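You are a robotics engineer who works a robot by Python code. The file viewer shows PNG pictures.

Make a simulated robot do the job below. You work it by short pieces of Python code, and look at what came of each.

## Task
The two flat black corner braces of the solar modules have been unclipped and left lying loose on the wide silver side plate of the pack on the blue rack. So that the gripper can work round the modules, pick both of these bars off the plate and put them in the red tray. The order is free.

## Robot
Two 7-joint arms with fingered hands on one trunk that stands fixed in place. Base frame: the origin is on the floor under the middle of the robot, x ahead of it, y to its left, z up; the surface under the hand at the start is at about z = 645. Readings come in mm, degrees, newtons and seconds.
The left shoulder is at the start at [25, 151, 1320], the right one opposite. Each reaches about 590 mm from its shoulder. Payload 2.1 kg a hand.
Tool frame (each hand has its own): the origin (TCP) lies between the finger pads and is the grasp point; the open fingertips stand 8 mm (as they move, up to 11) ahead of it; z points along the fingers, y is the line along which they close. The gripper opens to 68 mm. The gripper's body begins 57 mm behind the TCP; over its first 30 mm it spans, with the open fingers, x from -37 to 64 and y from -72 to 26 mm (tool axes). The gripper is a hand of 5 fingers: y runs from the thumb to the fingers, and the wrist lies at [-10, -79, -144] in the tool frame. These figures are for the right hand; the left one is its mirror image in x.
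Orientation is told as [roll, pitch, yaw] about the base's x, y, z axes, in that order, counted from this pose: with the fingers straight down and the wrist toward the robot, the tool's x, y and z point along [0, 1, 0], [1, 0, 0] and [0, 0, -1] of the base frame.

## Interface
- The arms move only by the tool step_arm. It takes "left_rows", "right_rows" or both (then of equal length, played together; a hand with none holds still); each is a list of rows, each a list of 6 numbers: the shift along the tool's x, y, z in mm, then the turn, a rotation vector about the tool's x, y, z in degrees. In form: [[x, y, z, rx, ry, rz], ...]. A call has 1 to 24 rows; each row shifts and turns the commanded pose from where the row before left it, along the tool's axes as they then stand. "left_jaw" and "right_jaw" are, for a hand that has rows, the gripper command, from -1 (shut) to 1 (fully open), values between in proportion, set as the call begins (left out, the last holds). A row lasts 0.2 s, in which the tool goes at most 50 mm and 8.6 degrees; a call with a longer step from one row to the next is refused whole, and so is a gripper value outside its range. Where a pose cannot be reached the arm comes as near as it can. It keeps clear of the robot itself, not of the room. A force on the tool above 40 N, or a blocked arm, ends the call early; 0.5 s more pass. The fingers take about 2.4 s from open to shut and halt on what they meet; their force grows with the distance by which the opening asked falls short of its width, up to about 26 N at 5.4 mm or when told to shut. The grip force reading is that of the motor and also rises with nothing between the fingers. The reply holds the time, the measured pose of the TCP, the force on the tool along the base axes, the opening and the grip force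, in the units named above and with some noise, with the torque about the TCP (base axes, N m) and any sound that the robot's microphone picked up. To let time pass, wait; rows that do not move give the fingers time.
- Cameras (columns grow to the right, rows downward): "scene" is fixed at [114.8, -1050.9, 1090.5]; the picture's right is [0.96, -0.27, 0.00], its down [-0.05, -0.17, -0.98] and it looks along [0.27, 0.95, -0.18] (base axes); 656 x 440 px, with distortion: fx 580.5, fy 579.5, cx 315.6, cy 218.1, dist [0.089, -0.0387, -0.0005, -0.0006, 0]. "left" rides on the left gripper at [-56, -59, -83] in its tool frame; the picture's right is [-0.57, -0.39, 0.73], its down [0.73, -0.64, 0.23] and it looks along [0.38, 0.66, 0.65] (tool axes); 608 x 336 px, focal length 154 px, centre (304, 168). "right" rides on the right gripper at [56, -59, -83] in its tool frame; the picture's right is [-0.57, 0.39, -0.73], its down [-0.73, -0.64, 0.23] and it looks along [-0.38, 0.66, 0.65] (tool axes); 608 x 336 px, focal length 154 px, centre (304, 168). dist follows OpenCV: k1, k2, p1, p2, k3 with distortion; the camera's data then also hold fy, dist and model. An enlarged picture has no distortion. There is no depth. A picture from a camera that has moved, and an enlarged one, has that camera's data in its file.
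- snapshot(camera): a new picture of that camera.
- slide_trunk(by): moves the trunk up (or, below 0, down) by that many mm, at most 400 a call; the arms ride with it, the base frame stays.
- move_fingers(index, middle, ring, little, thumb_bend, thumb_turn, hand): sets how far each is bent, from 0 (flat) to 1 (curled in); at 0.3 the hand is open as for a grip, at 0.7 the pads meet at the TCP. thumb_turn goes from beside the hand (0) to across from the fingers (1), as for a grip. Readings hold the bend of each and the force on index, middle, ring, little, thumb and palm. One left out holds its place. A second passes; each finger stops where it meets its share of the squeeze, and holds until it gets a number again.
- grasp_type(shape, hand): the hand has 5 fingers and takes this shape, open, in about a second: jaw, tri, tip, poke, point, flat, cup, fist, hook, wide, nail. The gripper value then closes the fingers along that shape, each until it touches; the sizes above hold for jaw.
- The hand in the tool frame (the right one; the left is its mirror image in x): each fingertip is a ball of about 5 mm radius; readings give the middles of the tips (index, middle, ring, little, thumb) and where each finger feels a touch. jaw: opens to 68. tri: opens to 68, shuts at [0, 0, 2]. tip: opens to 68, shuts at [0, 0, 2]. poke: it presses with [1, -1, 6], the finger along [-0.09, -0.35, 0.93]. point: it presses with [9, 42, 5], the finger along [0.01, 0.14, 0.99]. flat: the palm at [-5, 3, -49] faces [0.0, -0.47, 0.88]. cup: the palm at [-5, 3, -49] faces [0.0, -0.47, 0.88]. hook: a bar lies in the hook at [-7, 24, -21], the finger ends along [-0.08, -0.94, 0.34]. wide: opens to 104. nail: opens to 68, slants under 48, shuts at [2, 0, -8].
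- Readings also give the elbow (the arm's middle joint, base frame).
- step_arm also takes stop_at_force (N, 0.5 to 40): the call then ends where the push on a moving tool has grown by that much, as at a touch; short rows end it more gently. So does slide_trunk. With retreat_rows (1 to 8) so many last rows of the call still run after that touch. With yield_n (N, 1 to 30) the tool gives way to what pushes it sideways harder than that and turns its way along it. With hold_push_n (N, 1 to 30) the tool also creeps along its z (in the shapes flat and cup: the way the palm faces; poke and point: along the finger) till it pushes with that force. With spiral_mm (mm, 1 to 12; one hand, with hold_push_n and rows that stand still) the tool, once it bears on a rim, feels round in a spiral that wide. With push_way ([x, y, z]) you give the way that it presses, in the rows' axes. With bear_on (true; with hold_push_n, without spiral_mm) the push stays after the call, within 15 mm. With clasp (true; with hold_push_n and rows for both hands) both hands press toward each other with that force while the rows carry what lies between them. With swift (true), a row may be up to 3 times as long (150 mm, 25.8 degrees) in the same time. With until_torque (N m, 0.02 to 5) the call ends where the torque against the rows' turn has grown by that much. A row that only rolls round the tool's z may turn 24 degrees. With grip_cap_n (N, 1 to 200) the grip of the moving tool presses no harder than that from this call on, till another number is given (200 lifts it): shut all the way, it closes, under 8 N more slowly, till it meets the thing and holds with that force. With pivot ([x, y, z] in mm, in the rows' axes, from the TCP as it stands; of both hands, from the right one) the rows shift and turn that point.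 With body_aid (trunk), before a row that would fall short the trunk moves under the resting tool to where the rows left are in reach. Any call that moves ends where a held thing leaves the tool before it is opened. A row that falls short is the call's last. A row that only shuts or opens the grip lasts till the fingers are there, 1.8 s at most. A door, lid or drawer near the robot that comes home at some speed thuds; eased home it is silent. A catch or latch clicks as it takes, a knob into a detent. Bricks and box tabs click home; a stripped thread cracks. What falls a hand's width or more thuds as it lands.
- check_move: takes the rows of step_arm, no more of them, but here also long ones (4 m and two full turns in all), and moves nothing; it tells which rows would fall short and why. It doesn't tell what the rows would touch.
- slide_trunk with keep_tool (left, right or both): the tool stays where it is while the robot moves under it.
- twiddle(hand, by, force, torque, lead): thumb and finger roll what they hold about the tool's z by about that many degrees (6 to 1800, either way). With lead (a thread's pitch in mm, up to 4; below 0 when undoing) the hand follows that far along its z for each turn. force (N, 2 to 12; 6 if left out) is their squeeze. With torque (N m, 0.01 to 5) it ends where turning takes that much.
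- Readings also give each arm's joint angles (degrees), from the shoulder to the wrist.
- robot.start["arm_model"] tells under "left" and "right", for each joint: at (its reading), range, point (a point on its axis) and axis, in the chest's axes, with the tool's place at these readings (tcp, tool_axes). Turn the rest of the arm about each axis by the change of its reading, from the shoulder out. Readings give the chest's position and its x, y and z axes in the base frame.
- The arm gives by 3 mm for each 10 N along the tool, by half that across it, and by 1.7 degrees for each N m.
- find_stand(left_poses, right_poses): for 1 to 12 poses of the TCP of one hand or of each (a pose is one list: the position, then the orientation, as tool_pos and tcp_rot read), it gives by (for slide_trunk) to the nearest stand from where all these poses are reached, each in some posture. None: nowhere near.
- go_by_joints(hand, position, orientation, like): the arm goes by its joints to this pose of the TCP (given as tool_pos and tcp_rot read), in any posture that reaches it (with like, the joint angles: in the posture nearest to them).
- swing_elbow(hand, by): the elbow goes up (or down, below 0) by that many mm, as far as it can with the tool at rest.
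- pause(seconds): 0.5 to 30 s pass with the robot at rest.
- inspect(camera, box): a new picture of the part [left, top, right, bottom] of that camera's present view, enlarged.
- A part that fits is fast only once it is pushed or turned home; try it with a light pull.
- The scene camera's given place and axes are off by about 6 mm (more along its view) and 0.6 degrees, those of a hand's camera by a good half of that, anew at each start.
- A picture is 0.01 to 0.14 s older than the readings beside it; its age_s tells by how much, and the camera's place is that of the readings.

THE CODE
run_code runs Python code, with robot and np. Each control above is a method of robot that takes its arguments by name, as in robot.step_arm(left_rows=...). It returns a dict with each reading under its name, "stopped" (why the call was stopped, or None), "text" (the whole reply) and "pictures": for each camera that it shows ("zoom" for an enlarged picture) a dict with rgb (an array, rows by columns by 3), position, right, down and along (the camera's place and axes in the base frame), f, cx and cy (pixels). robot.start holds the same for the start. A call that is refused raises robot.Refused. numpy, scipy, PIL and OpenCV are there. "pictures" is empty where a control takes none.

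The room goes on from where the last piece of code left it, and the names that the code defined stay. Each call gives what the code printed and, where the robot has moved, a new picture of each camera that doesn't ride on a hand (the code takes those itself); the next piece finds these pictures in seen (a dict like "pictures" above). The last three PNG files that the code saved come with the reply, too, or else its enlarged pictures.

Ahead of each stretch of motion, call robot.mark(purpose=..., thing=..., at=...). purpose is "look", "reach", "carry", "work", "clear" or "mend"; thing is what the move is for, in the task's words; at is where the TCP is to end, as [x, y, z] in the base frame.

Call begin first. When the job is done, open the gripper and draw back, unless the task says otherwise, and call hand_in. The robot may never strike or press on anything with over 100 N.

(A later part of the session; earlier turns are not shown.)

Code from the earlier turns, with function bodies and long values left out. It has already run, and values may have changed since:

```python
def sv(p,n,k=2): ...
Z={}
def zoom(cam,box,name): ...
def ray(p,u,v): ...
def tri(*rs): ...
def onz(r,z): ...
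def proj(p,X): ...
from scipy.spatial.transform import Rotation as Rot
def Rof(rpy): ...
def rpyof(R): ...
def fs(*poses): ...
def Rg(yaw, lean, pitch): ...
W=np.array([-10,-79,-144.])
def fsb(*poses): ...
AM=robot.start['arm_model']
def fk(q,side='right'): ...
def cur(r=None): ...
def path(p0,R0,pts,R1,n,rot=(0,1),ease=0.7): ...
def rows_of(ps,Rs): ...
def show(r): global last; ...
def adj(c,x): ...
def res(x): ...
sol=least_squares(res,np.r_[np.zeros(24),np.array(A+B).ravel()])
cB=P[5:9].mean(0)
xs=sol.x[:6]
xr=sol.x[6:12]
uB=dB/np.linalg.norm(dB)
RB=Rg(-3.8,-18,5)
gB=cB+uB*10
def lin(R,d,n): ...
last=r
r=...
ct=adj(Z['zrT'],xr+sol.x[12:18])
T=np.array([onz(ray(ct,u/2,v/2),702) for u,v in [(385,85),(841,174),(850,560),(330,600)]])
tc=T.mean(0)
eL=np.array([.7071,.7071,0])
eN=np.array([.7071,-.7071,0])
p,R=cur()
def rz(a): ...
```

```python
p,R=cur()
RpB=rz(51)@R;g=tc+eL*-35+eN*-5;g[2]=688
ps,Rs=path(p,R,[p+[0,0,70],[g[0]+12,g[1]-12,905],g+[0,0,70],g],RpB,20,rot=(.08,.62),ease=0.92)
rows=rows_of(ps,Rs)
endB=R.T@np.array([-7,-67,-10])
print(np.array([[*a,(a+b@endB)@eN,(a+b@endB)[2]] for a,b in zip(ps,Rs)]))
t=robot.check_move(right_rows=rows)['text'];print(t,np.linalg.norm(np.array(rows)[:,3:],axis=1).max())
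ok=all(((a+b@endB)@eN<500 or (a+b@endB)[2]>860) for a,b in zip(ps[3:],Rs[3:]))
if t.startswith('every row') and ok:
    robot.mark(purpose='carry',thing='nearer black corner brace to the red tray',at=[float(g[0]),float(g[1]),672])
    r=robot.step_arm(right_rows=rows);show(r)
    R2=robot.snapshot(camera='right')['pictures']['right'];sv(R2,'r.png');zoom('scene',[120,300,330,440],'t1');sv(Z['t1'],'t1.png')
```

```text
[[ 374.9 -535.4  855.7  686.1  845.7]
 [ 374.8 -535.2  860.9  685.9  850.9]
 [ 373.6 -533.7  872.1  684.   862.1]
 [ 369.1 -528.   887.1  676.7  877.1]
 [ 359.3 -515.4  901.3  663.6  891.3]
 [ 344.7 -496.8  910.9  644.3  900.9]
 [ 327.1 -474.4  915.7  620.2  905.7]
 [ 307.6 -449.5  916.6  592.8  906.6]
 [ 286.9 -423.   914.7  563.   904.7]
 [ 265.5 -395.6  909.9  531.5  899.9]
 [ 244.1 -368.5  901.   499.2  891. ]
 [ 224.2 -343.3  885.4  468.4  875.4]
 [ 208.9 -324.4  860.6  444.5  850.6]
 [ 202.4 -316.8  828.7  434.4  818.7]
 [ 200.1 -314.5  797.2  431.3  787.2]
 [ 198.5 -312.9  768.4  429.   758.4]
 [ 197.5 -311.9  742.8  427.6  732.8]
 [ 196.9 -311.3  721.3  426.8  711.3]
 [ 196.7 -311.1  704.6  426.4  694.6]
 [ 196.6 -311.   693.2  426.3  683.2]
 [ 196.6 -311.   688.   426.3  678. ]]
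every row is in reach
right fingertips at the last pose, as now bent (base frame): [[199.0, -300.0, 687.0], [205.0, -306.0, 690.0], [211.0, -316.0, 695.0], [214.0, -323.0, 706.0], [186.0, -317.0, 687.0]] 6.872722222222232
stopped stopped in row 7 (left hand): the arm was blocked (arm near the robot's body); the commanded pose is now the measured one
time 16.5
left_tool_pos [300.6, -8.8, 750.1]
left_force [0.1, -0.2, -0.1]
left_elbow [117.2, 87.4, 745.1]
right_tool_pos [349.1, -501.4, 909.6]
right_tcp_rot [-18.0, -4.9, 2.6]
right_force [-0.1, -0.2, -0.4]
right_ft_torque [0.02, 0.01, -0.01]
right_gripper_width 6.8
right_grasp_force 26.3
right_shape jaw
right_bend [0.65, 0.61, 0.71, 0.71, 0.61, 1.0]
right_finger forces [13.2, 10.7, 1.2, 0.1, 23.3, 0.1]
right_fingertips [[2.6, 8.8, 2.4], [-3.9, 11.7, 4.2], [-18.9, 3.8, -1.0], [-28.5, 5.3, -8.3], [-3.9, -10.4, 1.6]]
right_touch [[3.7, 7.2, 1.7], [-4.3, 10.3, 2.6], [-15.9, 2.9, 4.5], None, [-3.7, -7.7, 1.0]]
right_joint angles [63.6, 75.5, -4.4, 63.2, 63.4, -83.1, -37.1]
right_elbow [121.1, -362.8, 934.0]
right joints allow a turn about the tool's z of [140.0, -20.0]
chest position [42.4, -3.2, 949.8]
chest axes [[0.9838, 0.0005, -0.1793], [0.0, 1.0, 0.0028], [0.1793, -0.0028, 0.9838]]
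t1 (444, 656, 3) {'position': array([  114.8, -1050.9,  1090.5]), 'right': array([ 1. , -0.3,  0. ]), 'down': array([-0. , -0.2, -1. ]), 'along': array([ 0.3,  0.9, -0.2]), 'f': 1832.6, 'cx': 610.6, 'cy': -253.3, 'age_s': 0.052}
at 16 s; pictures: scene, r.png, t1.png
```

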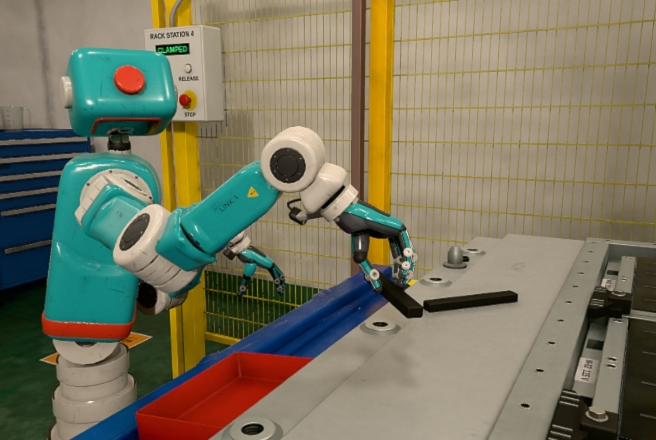

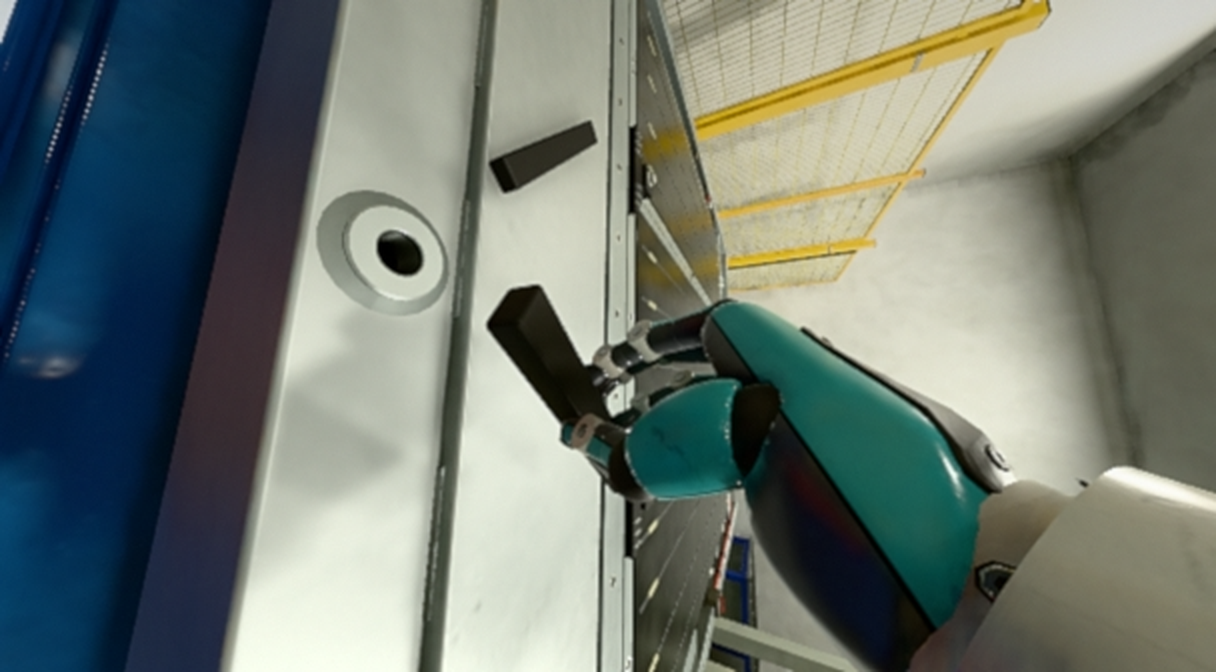

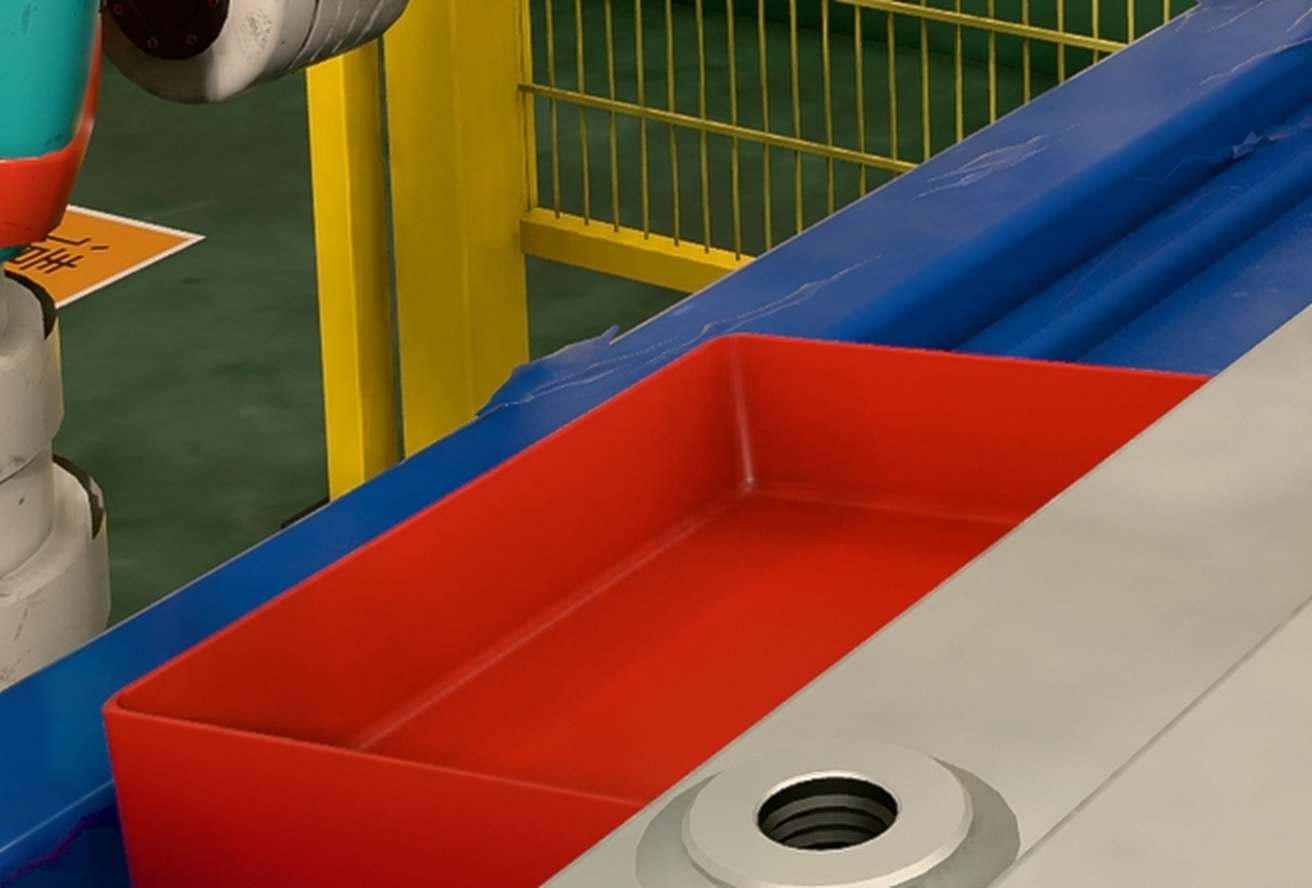

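```python
print(last['text'])
zoom('scene',[345,255,445,325],'h3');zoom('right',[235,135,335,240],'b3');zoom('scene',[90,210,300,340],'l3')
for n in ('h3','b3','l3'): sv(Z[n],n+'.png')
RL=Rof(last['left_tcp_rot'])
for d in ([20,70,0],[40,60,0],[0,80,0]):
    print(d,robot.check_move(left_rows=lin(RL,d,6))['text'])
```

```text
time: 16.5
left_tool_pos: [300.6, -8.8, 750.1]
left_tcp_rot: [0.0, 1.8, 0.0]
left_force: [0.1, -0.2, -0.1]
left_ft_torque: [-0.02, -0.01, 0.01]
left_gripper_width: 67.5
left_grasp_force: 0.1
left_shape: jaw
left_bend: [0.3, 0.3, 0.3, 0.3, 0.3, 0.97]
left_finger forces: [0.0, 0.0, 0.0, 0.0, 0.0, 0.0]
left_fingertips: [[-4.6, 37.8, 1.7], [7.3, 39.0, 3.3], [18.0, 39.1, 0.0], [27.6, 37.5, -13.0], [0.1, -39.1, 1.3]]
left_joint angles: [21.1, -13.2, -39.7, 129.6, -27.9, -115.1, 21.7]
left_elbow: [117.2, 87.4, 745.1]
right_tool_pos: [349.1, -501.4, 909.6]
right_tcp_rot: [-18.0, -4.9, 2.6]
right_force: [-0.1, -0.2, -0.4]
right_ft_torque: [0.02, 0.01, -0.01]
right_gripper_width: 6.8
right_grasp_force: 26.3
right_shape: jaw
right_bend: [0.65, 0.61, 0.71, 0.71, 0.61, 1.0]
right_finger forces: [13.2, 10.7, 1.2, 0.1, 23.3, 0.1]
right_fingertips: [[2.6, 8.8, 2.4], [-3.9, 11.7, 4.2], [-18.9, 3.8, -1.0], [-28.5, 5.3, -8.3], [-3.9, -10.4, 1.6]]
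right_touch: [[3.7, 7.2, 1.7], [-4.3, 10.3, 2.6], [-15.9, 2.9, 4.5], -, [-3.7, -7.7, 1.0]]
right_joint angles: [63.6, 75.5, -4.4, 63.2, 63.4, -83.1, -37.1]
right_elbow: [121.1, -362.8, 934.0]
right joints allow a turn about the tool's z of: [140.0, -20.0]
trunk travel left (down, up): [-190.0, 714.0]
chest position: [42.4, -3.2, 949.8]
chest axes: [[0.9838, 0.0005, -0.1793], [0.0, 1.0, 0.0028], [0.1793, -0.0028, 0.9838]]
stops so far: 1
stopped in row 7 (left hand): the arm was blocked (arm near the robot's body); the commanded pose is now the measured one
h3 (444, 656, 3) {'position': array([  114.8, -1050.9,  1090.5]), 'right': array([ 1. , -0.3,  0. ]), 'down': array([-0. , -0.2, -1. ]), 'along': array([ 0.3,  0.9, -0.2]), 'f': 3681.4, 'cx': -173.7, 'cy': -233.5, 'age_s': 0.052}
b3 (336, 608, 3) {'position': array([ 283.3, -426. ,  964.6]), 'right': array([ 0.3, -0.3,  0.9]), 'down': array([-0.6, -0.8, -0. ]), 'along': array([ 0.7, -0.5, -0.4]), 'f': 493.1, 'cx': 364.8, 'cy': 105.6, 'age_s': 0.028}
l3 (444, 656, 3) {'position': array([  114.8, -1050.9,  1090.5]), 'right': array([ 1. , -0.3,  0. ]), 'down': array([-0. , -0.2, -1. ]), 'along': array([ 0.3,  0.9, -0.2]), 'f': 1837.8, 'cx': 705.0, 'cy': 42.1, 'age_s': 0.052}
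[20, 70, 0] every row is in reach
left fingertips at the last pose, as now bent (base frame): [[357.0, 58.0, 750.0], [358.0, 69.0, 749.0], [358.0, 80.0, 752.0], [357.0, 90.0, 765.0], [280.0, 62.0, 753.0]]
[40, 60, 0] every row is in reach
left fingertips at the last pose, as now bent (base frame): [[378.0, 48.0, 750.0], [379.0, 59.0, 749.0], [379.0, 70.0, 752.0], [377.0, 80.0, 765.0], [301.0, 52.0, 753.0]]
[0, 80, 0] every row is in reach
left fingertips at the last pose, as now bent (base frame): [[337.0, 68.0, 750.0], [338.0, 79.0, 749.0], [338.0, 90.0, 752.0], [337.0, 100.0, 765.0], [260.0, 72.0, 753.0]]
at 16 s; pictures: scene, h3.png, b3.png, l3.png
```

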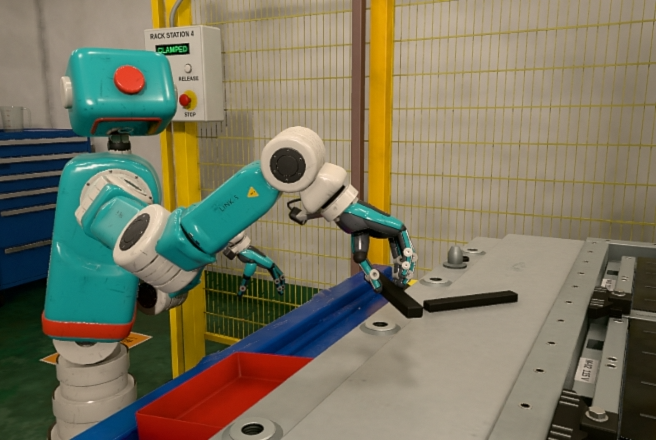

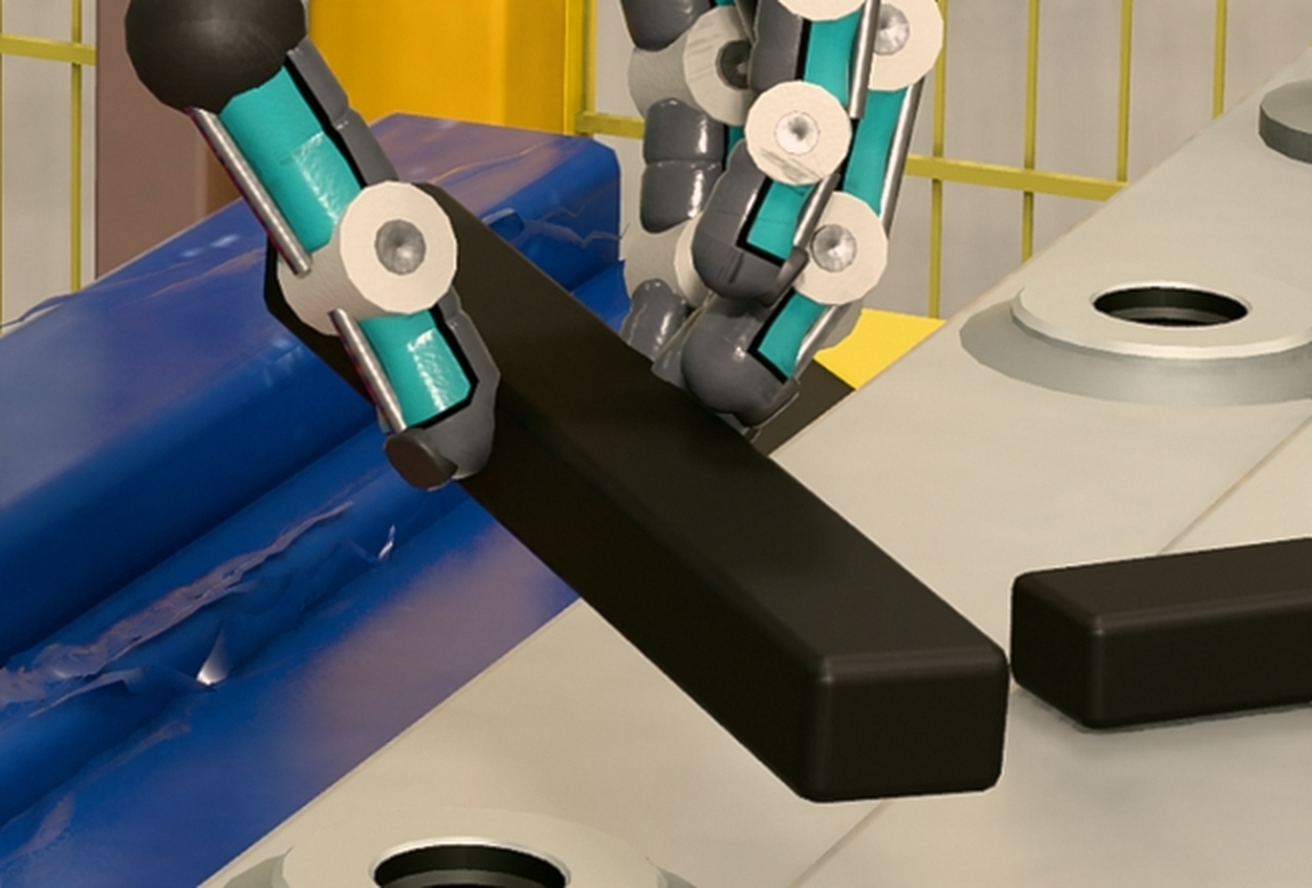

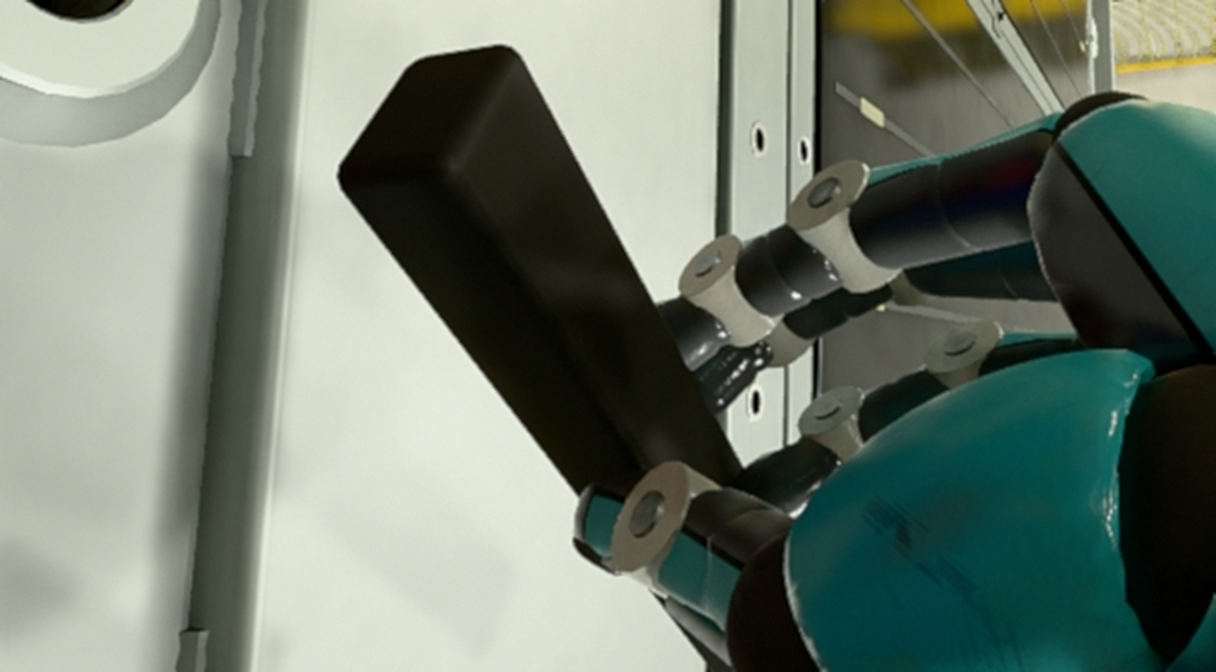

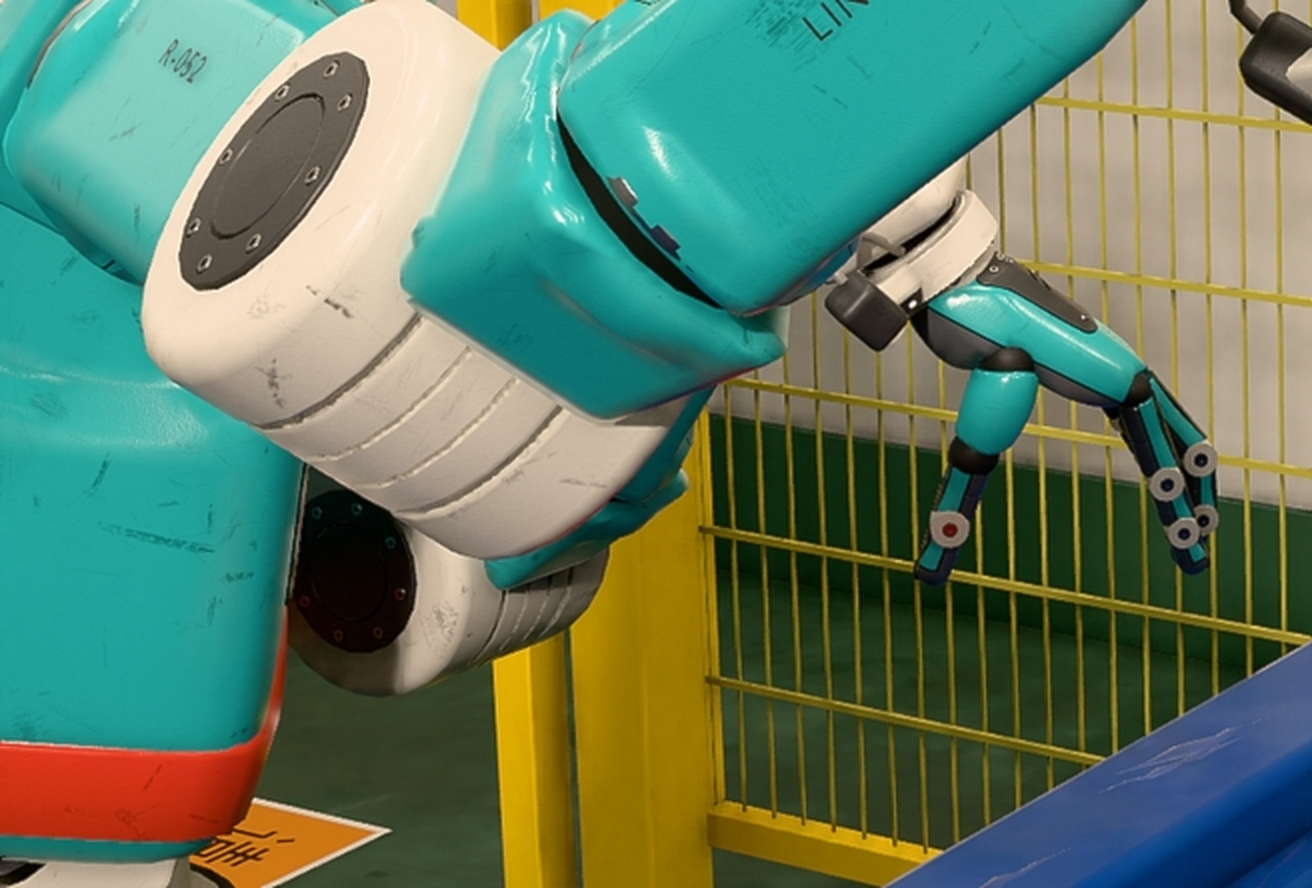

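```python
p,R=cur()
ps,Rs=path(p,R,[[g[0]+12,g[1]-12,912],g+[0,0,70],g],RpB,17,rot=(0,.55),ease=0.92)
rows=rows_of(ps,Rs)
pL=np.array(last['left_tool_pos'])
lrows=rows_of(*path(pL,RL,[pL+[80,100,5]],Rof([0,-12,0]),9,ease=0.6))+[[0.]*6]*8
t=robot.check_move(right_rows=rows,left_rows=lrows)['text'];print(t,np.linalg.norm(np.array(rows)[:,3:],axis=1).max())
ok=all(((a+b@endB)@eN<500 or (a+b@endB)[2]>860) for a,b in zip(ps,Rs))
if t.startswith('every row') and ok:
    robot.mark(purpose='carry',thing='nearer black corner brace to the red tray',at=[float(g[0]),float(g[1]),672])
    r=robot.step_arm(right_rows=rows,left_rows=lrows);show(r);print(r['left_joint angles'])
    R2=robot.snapshot(camera='right')['pictures']['right'];sv(R2,'r.png');zoom('scene',[120,300,330,440],'t1');sv(Z['t1'],'t1.png')
```

```text
every row is in reach
left fingertips at the last pose, as now bent (base frame): [[417.0, 88.0, 764.0], [418.0, 99.0, 763.0], [417.0, 110.0, 766.0], [413.0, 120.0, 778.0], [341.0, 92.0, 749.0]]
right fingertips at the last pose, as now bent (base frame): [[200.0, -302.0, 683.0], [206.0, -306.0, 685.0], [210.0, -320.0, 694.0], [215.0, -325.0, 704.0], [192.0, -322.0, 686.0]] 6.938646824408727
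stopped stopped in row 2 (right hand): the held thing left the tool; the commanded pose is now the measured one
time 17.3
left_tool_pos [310.5, 6.2, 753.5]
left_force [0.0, 0.1, 0.2]
left_elbow [133.0, 107.8, 743.7]
right_tool_pos [339.7, -490.0, 909.0]
right_tcp_rot [-18.0, -4.9, 5.5]
right_force [0.5, -0.2, -0.7]
right_ft_torque [0.04, -0.01, -0.01]
right_gripper_width 0.1
right_grasp_force 14.5
right_shape jaw
right_bend [0.7, 0.68, 0.72, 0.72, 0.7, 1.0]
right_finger forces [0.0, 0.0, 0.0, 0.0, 0.0, 0.0]
right_fingertips [[3.9, 1.0, 2.4], [-6.6, 3.3, 4.7], [-18.1, 0.5, -0.3], [-27.9, 1.7, -7.5], [-9.9, 5.7, -2.7]]
right_joint angles [46.6, 80.0, 6.3, 69.8, 71.4, -81.3, -35.2]
right_elbow [100.1, -366.8, 932.8]
right joints allow a turn about the tool's z of [150.0, -30.0]
chest position [42.4, -2.1, 950.6]
chest axes [[0.984, 0.0005, -0.1784], [0.0, 1.0, 0.0024], [0.1784, -0.0023, 0.984]]
[24.5, -7.1, -38.6, 130.8, -21.4, -115.1, 25.3]
t1 (444, 656, 3) {'position': array([  114.8, -1050.9,  1090.5]), 'right': array([ 1. , -0.3,  0. ]), 'down': array([-0. , -0.2, -1. ]), 'along': array([ 0.3,  0.9, -0.2]), 'f': 1832.6, 'cx': 610.6, 'cy': -253.3, 'age_s': 0.096}
at 17 s; pictures: scene, r.png, t1.png
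```

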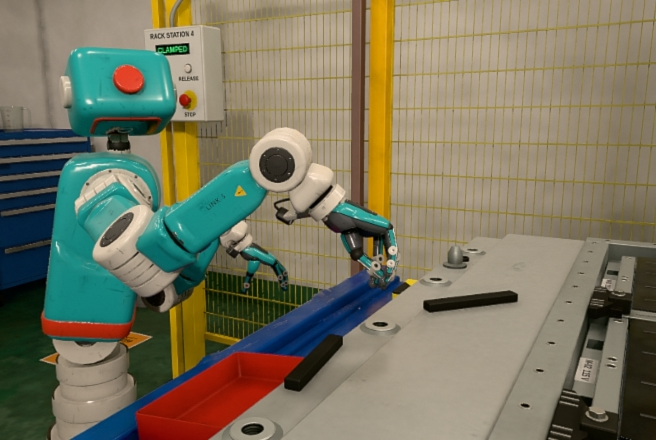

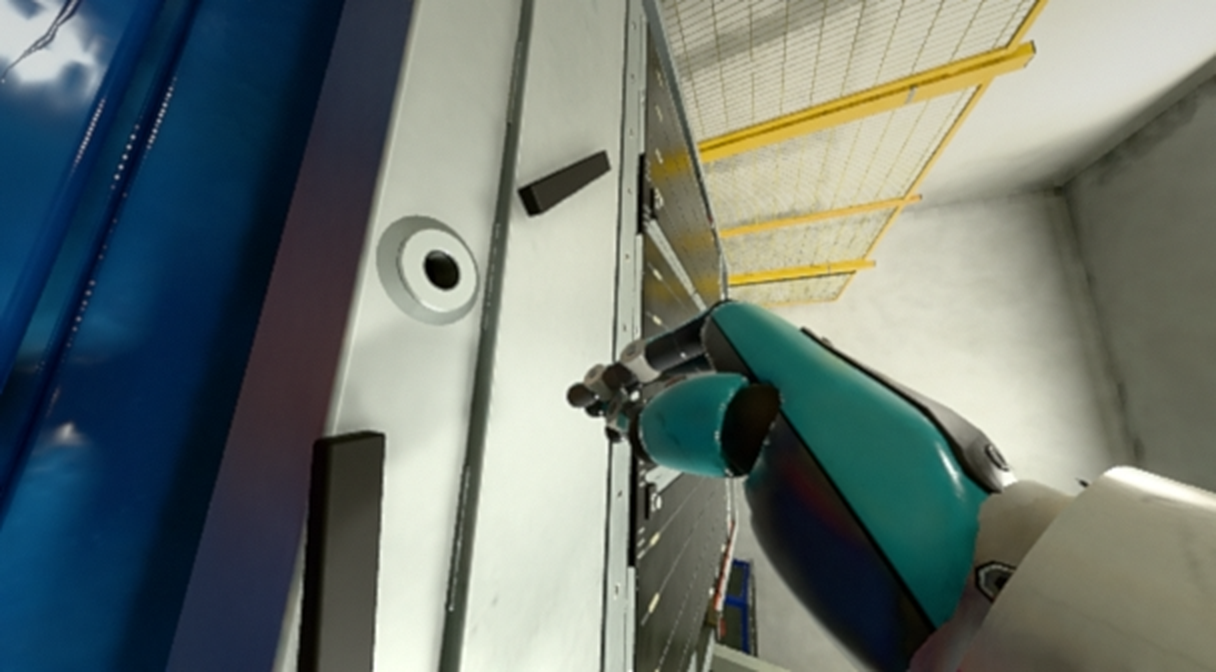

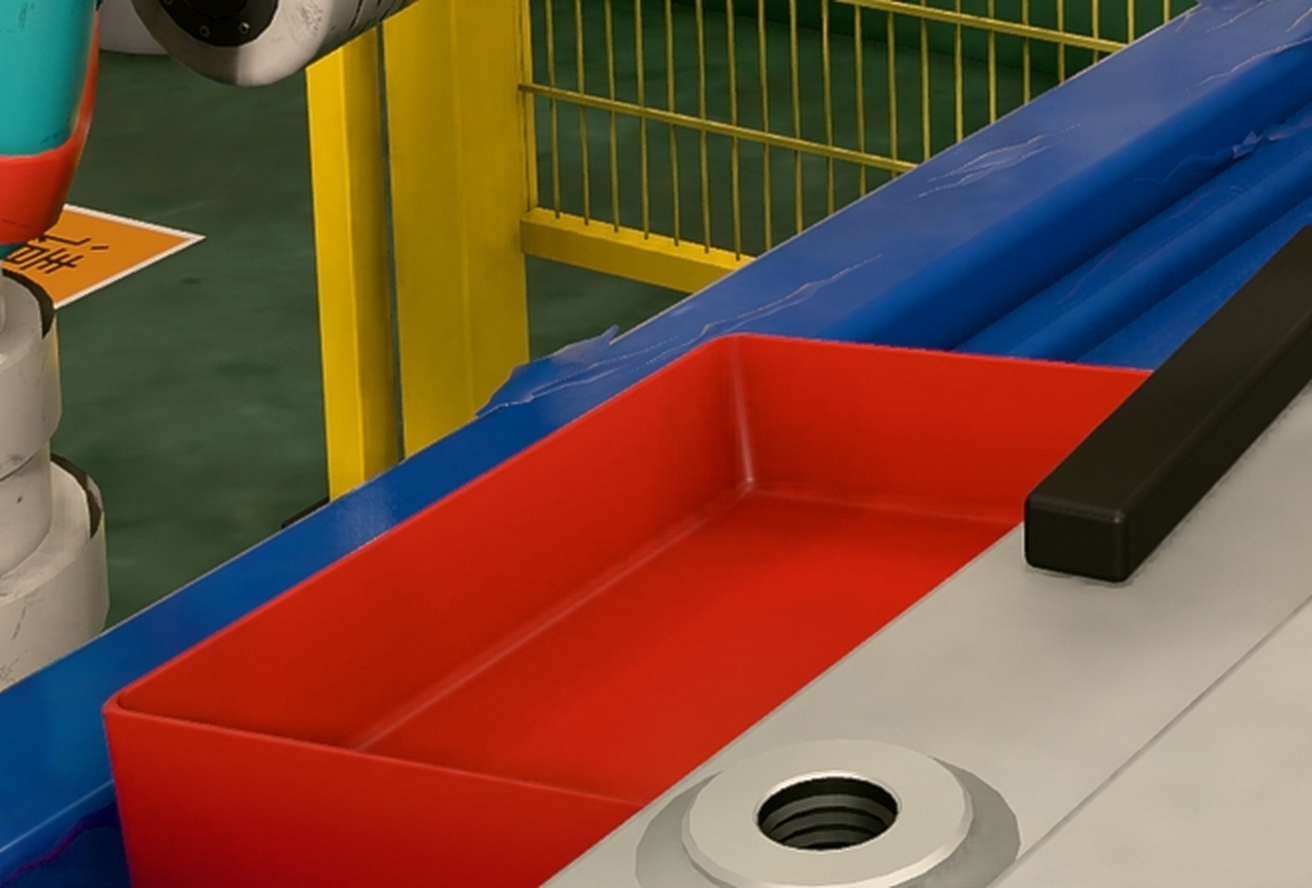

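```python
print(last['text'][-400:])
zoom('scene',[260,320,380,400],'s4');zoom('right',[120,200,250,336],'b4')
for n in ('s4','b4'): sv(Z[n],n+'.png')
```

```text
allow a turn about the tool's z of: [260.0, 0.0]
right joints allow a turn about the tool's z of: [150.0, -30.0]
trunk travel left (down, up): [-190.0, 714.0]
chest position: [42.4, -2.1, 950.6]
chest axes: [[0.984, 0.0005, -0.1784], [0.0, 1.0, 0.0024], [0.1784, -0.0023, 0.984]]
stops so far: 1
stopped in row 2 (right hand): the held thing left the tool; the commanded pose is now the measured one
s4 (444, 656, 3) {'position': array([  114.8, -1050.9,  1090.5]), 'right': array([ 1. , -0.3,  0. ]), 'down': array([-0. , -0.2, -1. ]), 'along': array([ 0.3,  0.9, -0.2]), 'f': 3184.5, 'cx': 303.5, 'cy': -553.2, 'age_s': 0.096}
b4 (336, 608, 3) {'position': array([ 269.3, -418.7,  964.7]), 'right': array([ 0.3, -0.3,  0.9]), 'down': array([-0.6, -0.8, -0. ]), 'along': array([ 0.8, -0.5, -0.4]), 'f': 380.7, 'cx': 598.0, 'cy': -79.1, 'age_s': 0.039}
at 17 s; pictures: s4.png, b4.png
```

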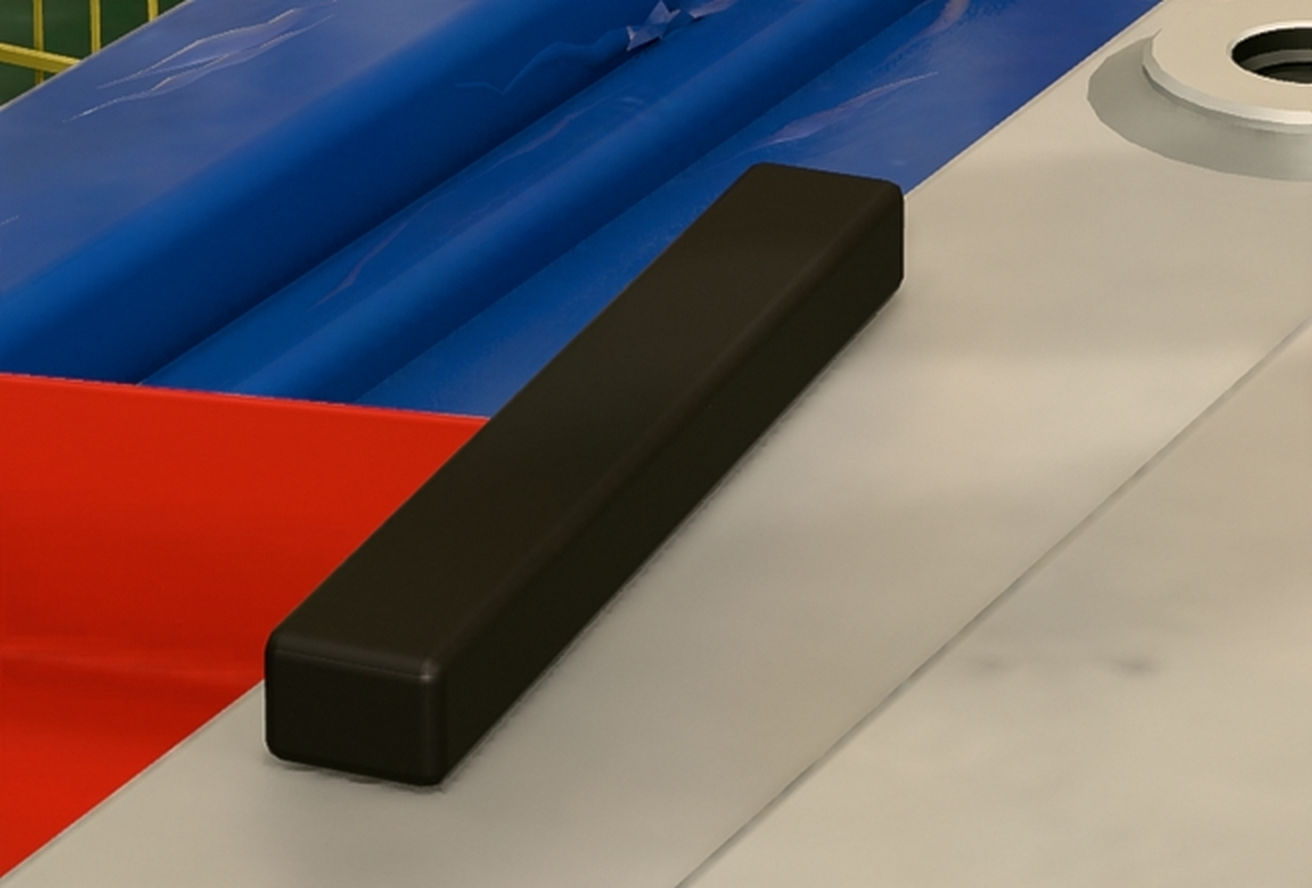

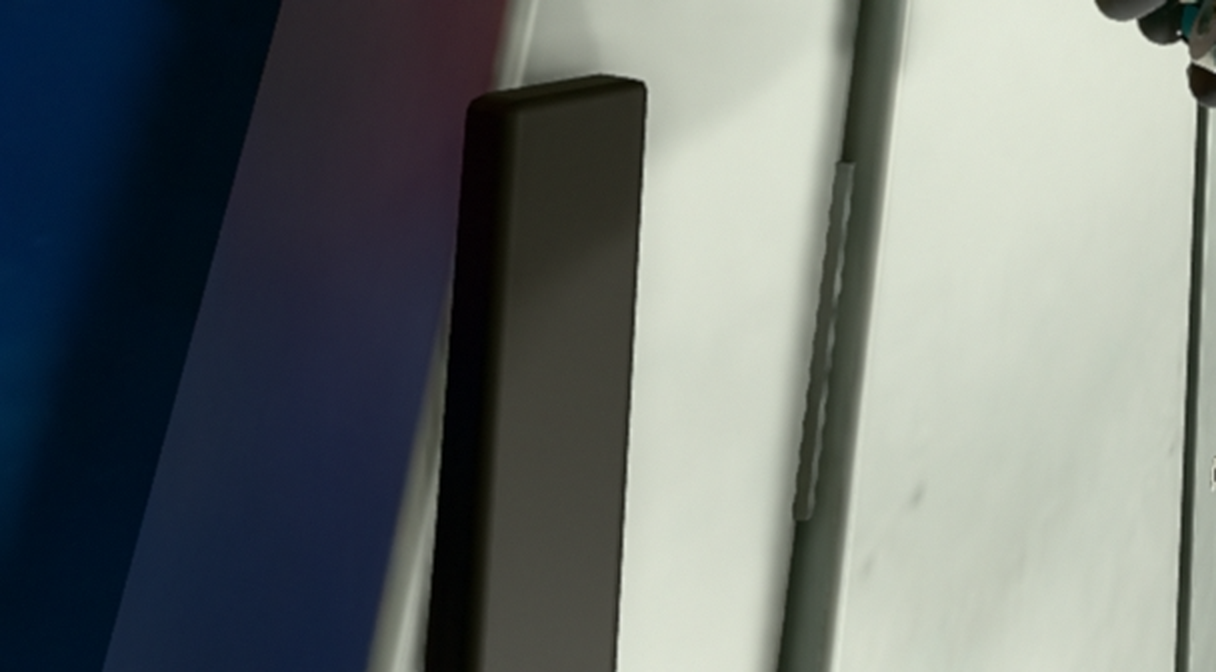

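```python
cs=adj(Z['s4'],xs);cr=adj(Z['b4'],xr)
for a,b in [((752,160),(517,102)),((903,181),(648,80)),((905,285),(606,72))]:
    print(tri(ray(cs,a[0]/2,a[1]/2),ray(cr,b[0]/2,b[1]/2)))
for z in (842,844,846,848):
    Q=np.array([onz(ray(cs,u/2,v/2),z) for u,v in [(752,160),(903,181),(265,640),(432,668)]])
    d=(Q[0]+Q[1]-Q[2]-Q[3])/2;print(z,Q.mean(0),np.linalg.norm(d),np.degrees(np.arctan2(d[1],d[0])),np.linalg.norm(Q[2]-Q[3]))
print([onz(ray(cs,u/2,v/2),834) for u,v in [(0,877),(1160,0)]],[onz(ray(cs,u/2,v/2),845.5) for u,v in [(680,885),(1305,320)]])
```

```text
(array([ 295. , -466.9,  847.2]), [0.4, 0.4])
(array([ 307.1, -476.6,  847.1]), [0.3, 0.3])
(array([ 307.3, -476.6,  836.1]), [0.3, 0.3])
842 [ 268.7 -505.3  842. ] 116.54065073654354 51.66105069246268 15.507285556911198
844 [ 267.5 -509.6  844. ] 115.60079657748975 51.66105069246267 15.382225444974399
846 [ 266.3 -514.   846. ] 114.66094241843592 51.66105069246266 15.257165333037554
848 [ 265.1 -518.4  848. ] 113.72108825938201 51.66105069246263 15.13210522110073
[array([ 199.5, -565.9,  834. ]), array([ 362.4, -403.4,  834. ])] [array([ 246.5, -604. ,  845.5]), array([ 334.2, -516.5,  845.5])]
at 17 s; pictures: none, as the robot has not moved
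```

```python
cB2=np.array([265.7,-516.5,847.1]);u2=np.array([np.cos(np.radians(51.7)),np.sin(np.radians(51.7)),0])
RB2=Rg(-38.3,4,1);g2=cB2+u2*3;g2[2]=850.5
p,R=cur()
rows=rows_of(*path(p,R,[[g2[0],g2[1],905],g2+[0,0,20],g2],RB2,12,rot=(0,.75),ease=0.95))
pL1=np.array(last['left_tool_pos']);RL=Rof(last['left_tcp_rot'])
lrows=rows_of(*path(pL1,RL,[pL+[80,100,5]],Rof([0,-12,0]),9,ease=0.6))+[[0.]*6]*3
t=robot.check_move(right_rows=rows,left_rows=lrows)['text'];mx=np.linalg.norm(np.array(rows)[:,3:],axis=1).max();print(t,mx)
if t.startswith('every row') and mx<8.6:
    robot.mark(purpose='mend',thing='nearer black corner brace that slipped onto the ledge',at=[float(g2[0]),float(g2[1]),845])
    r=robot.step_arm(right_rows=rows,left_rows=lrows,right_jaw=0.0);show(r);print(r['left_joint angles'])
    zoom('scene',[260,320,380,400],'s4');zoom('right',[240,130,360,270],'b4')
    for n in ('s4','b4'): sv(Z[n],n+'.png')
```

```text
every row is in reach
left fingertips at the last pose, as now bent (base frame): [[418.0, 88.0, 761.0], [419.0, 99.0, 761.0], [418.0, 110.0, 763.0], [414.0, 120.0, 776.0], [342.0, 91.0, 746.0]]
right fingertips at the last pose, as now bent (base frame): [[269.0, -510.0, 848.0], [265.0, -521.0, 846.0], [255.0, -528.0, 850.0], [250.0, -537.0, 857.0], [264.0, -525.0, 853.0]] 7.778930865263806
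stopped None
time 20.6
left_tool_pos [380.1, 90.9, 756.4]
left_force [-0.4, -0.1, -0.1]
left_elbow [146.7, 202.9, 751.6]
right_tool_pos [265.5, -513.4, 850.9]
right_tcp_rot [4.0, -1.1, -38.2]
right_force [0.1, 0.5, 0.0]
right_ft_torque [0.01, -0.01, -0.02]
right_gripper_width 33.2
right_grasp_force 0.1
right_shape jaw
right_bend [0.5, 0.5, 0.5, 0.5, 0.5, 1.0]
right_finger forces [0.0, 0.1, 0.0, 0.0, 0.0, 0.1]
right_fingertips [[4.2, 22.2, 3.1], [-7.4, 21.2, 3.1], [-18.4, 22.2, -0.5], [-27.9, 23.3, -7.9], [0.3, -22.6, 2.0]]
right_joint angles [20.7, 61.2, 53.1, 81.2, 41.2, -98.1, -3.8]
right_elbow [91.9, -349.7, 863.5]
right joints allow a turn about the tool's z of [70.0, -40.0]
chest position [42.5, -1.6, 950.8]
chest axes [[0.984, 0.0003, -0.1784], [0.0, 1.0, 0.0019], [0.1784, -0.0019, 0.984]]
[28.1, 16.2, -24.3, 129.3, 0.7, -94.5, 29.2]
s4 (444, 656, 3) {'position': array([  114.8, -1050.9,  1090.5]), 'right': array([ 1. , -0.3,  0. ]), 'down': array([-0. , -0.2, -1. ]), 'along': array([ 0.3,  0.9, -0.2]), 'f': 3184.5, 'cx': 303.5, 'cy': -553.2, 'age_s': 0.101}
b4 (336, 608, 3) {'position': array([ 248.7, -436. ,  935.2]), 'right': array([-0.1, -0.7,  0.7]), 'down': array([-0.9, -0.2, -0.3]), 'along': array([ 0.3, -0.7, -0.7]), 'f': 369.8, 'cx': 313.6, 'cy': 91.2, 'age_s': 0.044}
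at 21 s; pictures: scene, s4.png, b4.png
```

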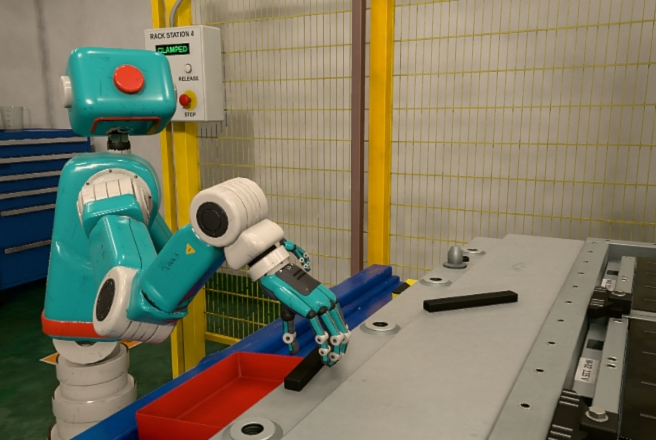

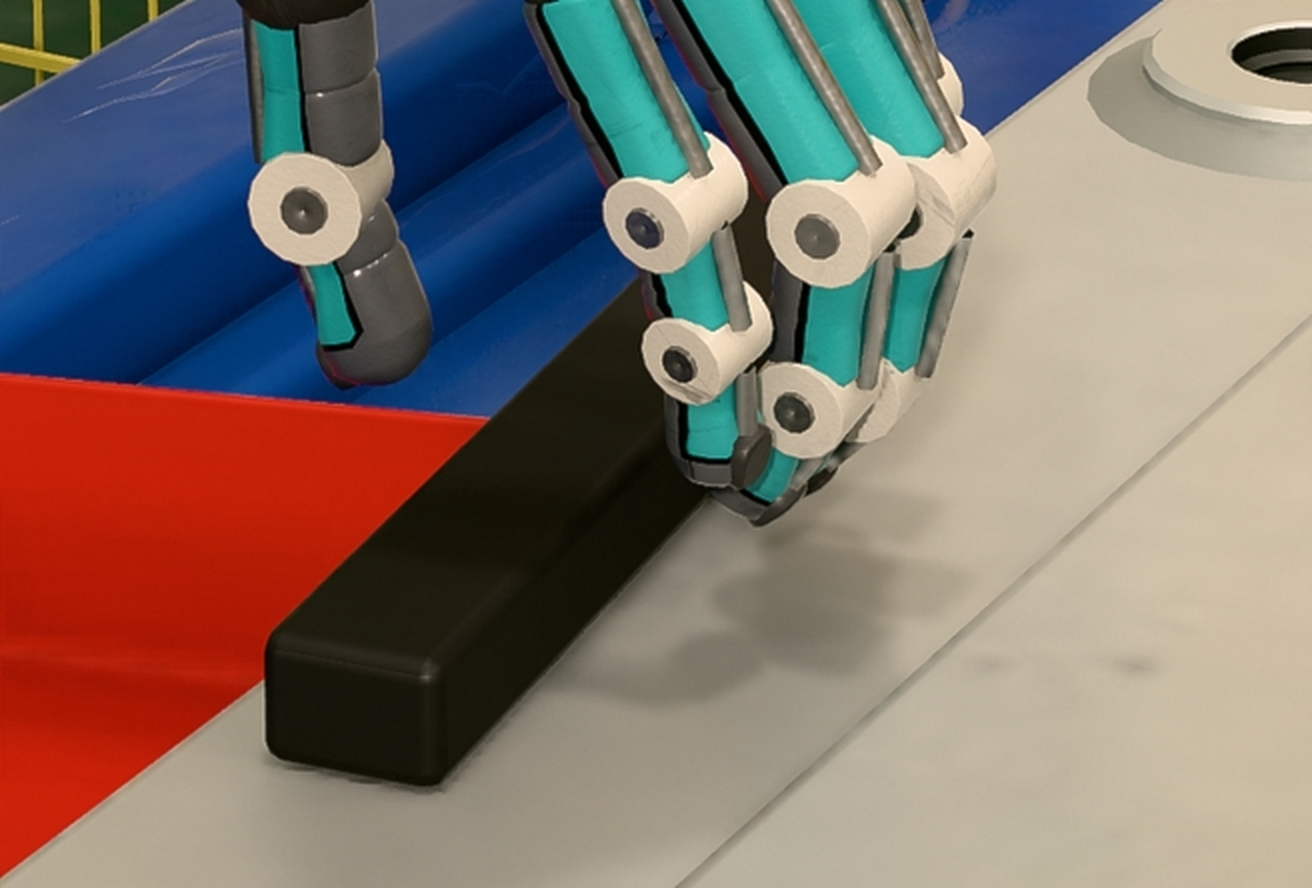

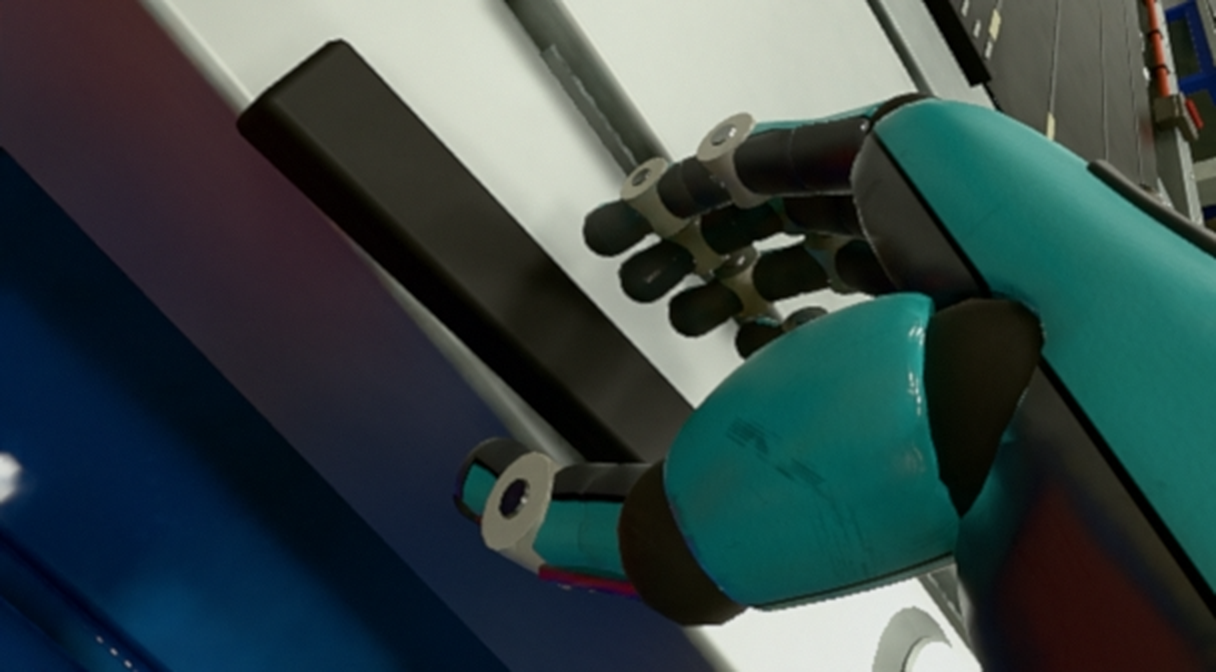

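```python
p,R=cur()
r=robot.step_arm(right_rows=lin(R,[1.5,-1,-7.5],5),stop_at_force=2.5);last=r
print(r['stopped'],r['right_tool_pos'],r['right_force'],r['right_finger forces'])
if abs(r['right_force'][2])<8:
    r=robot.step_arm(right_rows=[[0]*6],right_jaw=-1,grip_cap_n=8);show(r)
zoom('scene',[260,320,380,400],'s4');zoom('right',[240,130,360,270],'b4')
for n in ('s4','b4'): sv(Z[n],n+'.png')
```

```text
None [267.7, -514.8, 843.9] [-0.6, 0.2, 2.0] [0.1, 1.4, 0.0, 0.1, 0.0, 0.0]
stopped None
time 24.0
left_tool_pos [380.1, 90.9, 756.4]
left_force [0.2, 0.7, 1.0]
left_elbow [146.7, 202.9, 751.6]
right_tool_pos [267.8, -514.6, 843.8]
right_tcp_rot [3.9, -1.1, -38.1]
right_force [-0.2, -0.3, 2.1]
right_mean force [0.29, -0.28, 1.67]
right_ft_torque [-0.01, 0.02, 0.04]
right_gripper_width 11.1
right_grasp_force 8.4
right_shape jaw
right_bend [0.65, 0.66, 0.67, 0.69, 0.6, 1.0]
right_finger forces [4.8, 1.1, 0.8, 1.3, 7.9, 0.1]
right_fingertips [[3.3, 8.0, 2.5], [-7.2, 9.3, 1.6], [-18.1, 8.3, 0.0], [-28.6, 5.9, -8.1], [0.2, -14.5, 1.6]]
right_touch [[4.4, 6.7, 2.5], [-6.5, 4.7, 2.1], [-18.0, 4.0, -0.3], [-29.0, 3.2, -6.0], [0.3, -10.2, 2.2]]
right_joint angles [20.4, 60.2, 52.9, 80.7, 40.9, -96.8, -4.3]
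right_elbow [90.1, -350.4, 863.2]
right joints allow a turn about the tool's z of [80.0, -40.0]
chest position [43.3, -1.2, 951.5]
chest axes [[0.984, 0.0003, -0.1783], [0.0, 1.0, 0.0017], [0.1783, -0.0017, 0.984]]
s4 (444, 656, 3) {'position': array([  114.8, -1050.9,  1090.5]), 'right': array([ 1. , -0.3,  0. ]), 'down': array([-0. , -0.2, -1. ]), 'along': array([ 0.3,  0.9, -0.2]), 'f': 3184.5, 'cx': 303.5, 'cy': -553.2, 'age_s': 0.089}
b4 (336, 608, 3) {'position': array([ 251.8, -436.6,  929.2]), 'right': array([-0.1, -0.7,  0.7]), 'down': array([-0.9, -0.2, -0.3]), 'along': array([ 0.3, -0.7, -0.7]), 'f': 369.8, 'cx': 313.6, 'cy': 91.2, 'age_s': 0.032}
at 24 s; pictures: scene, s4.png, b4.png
```

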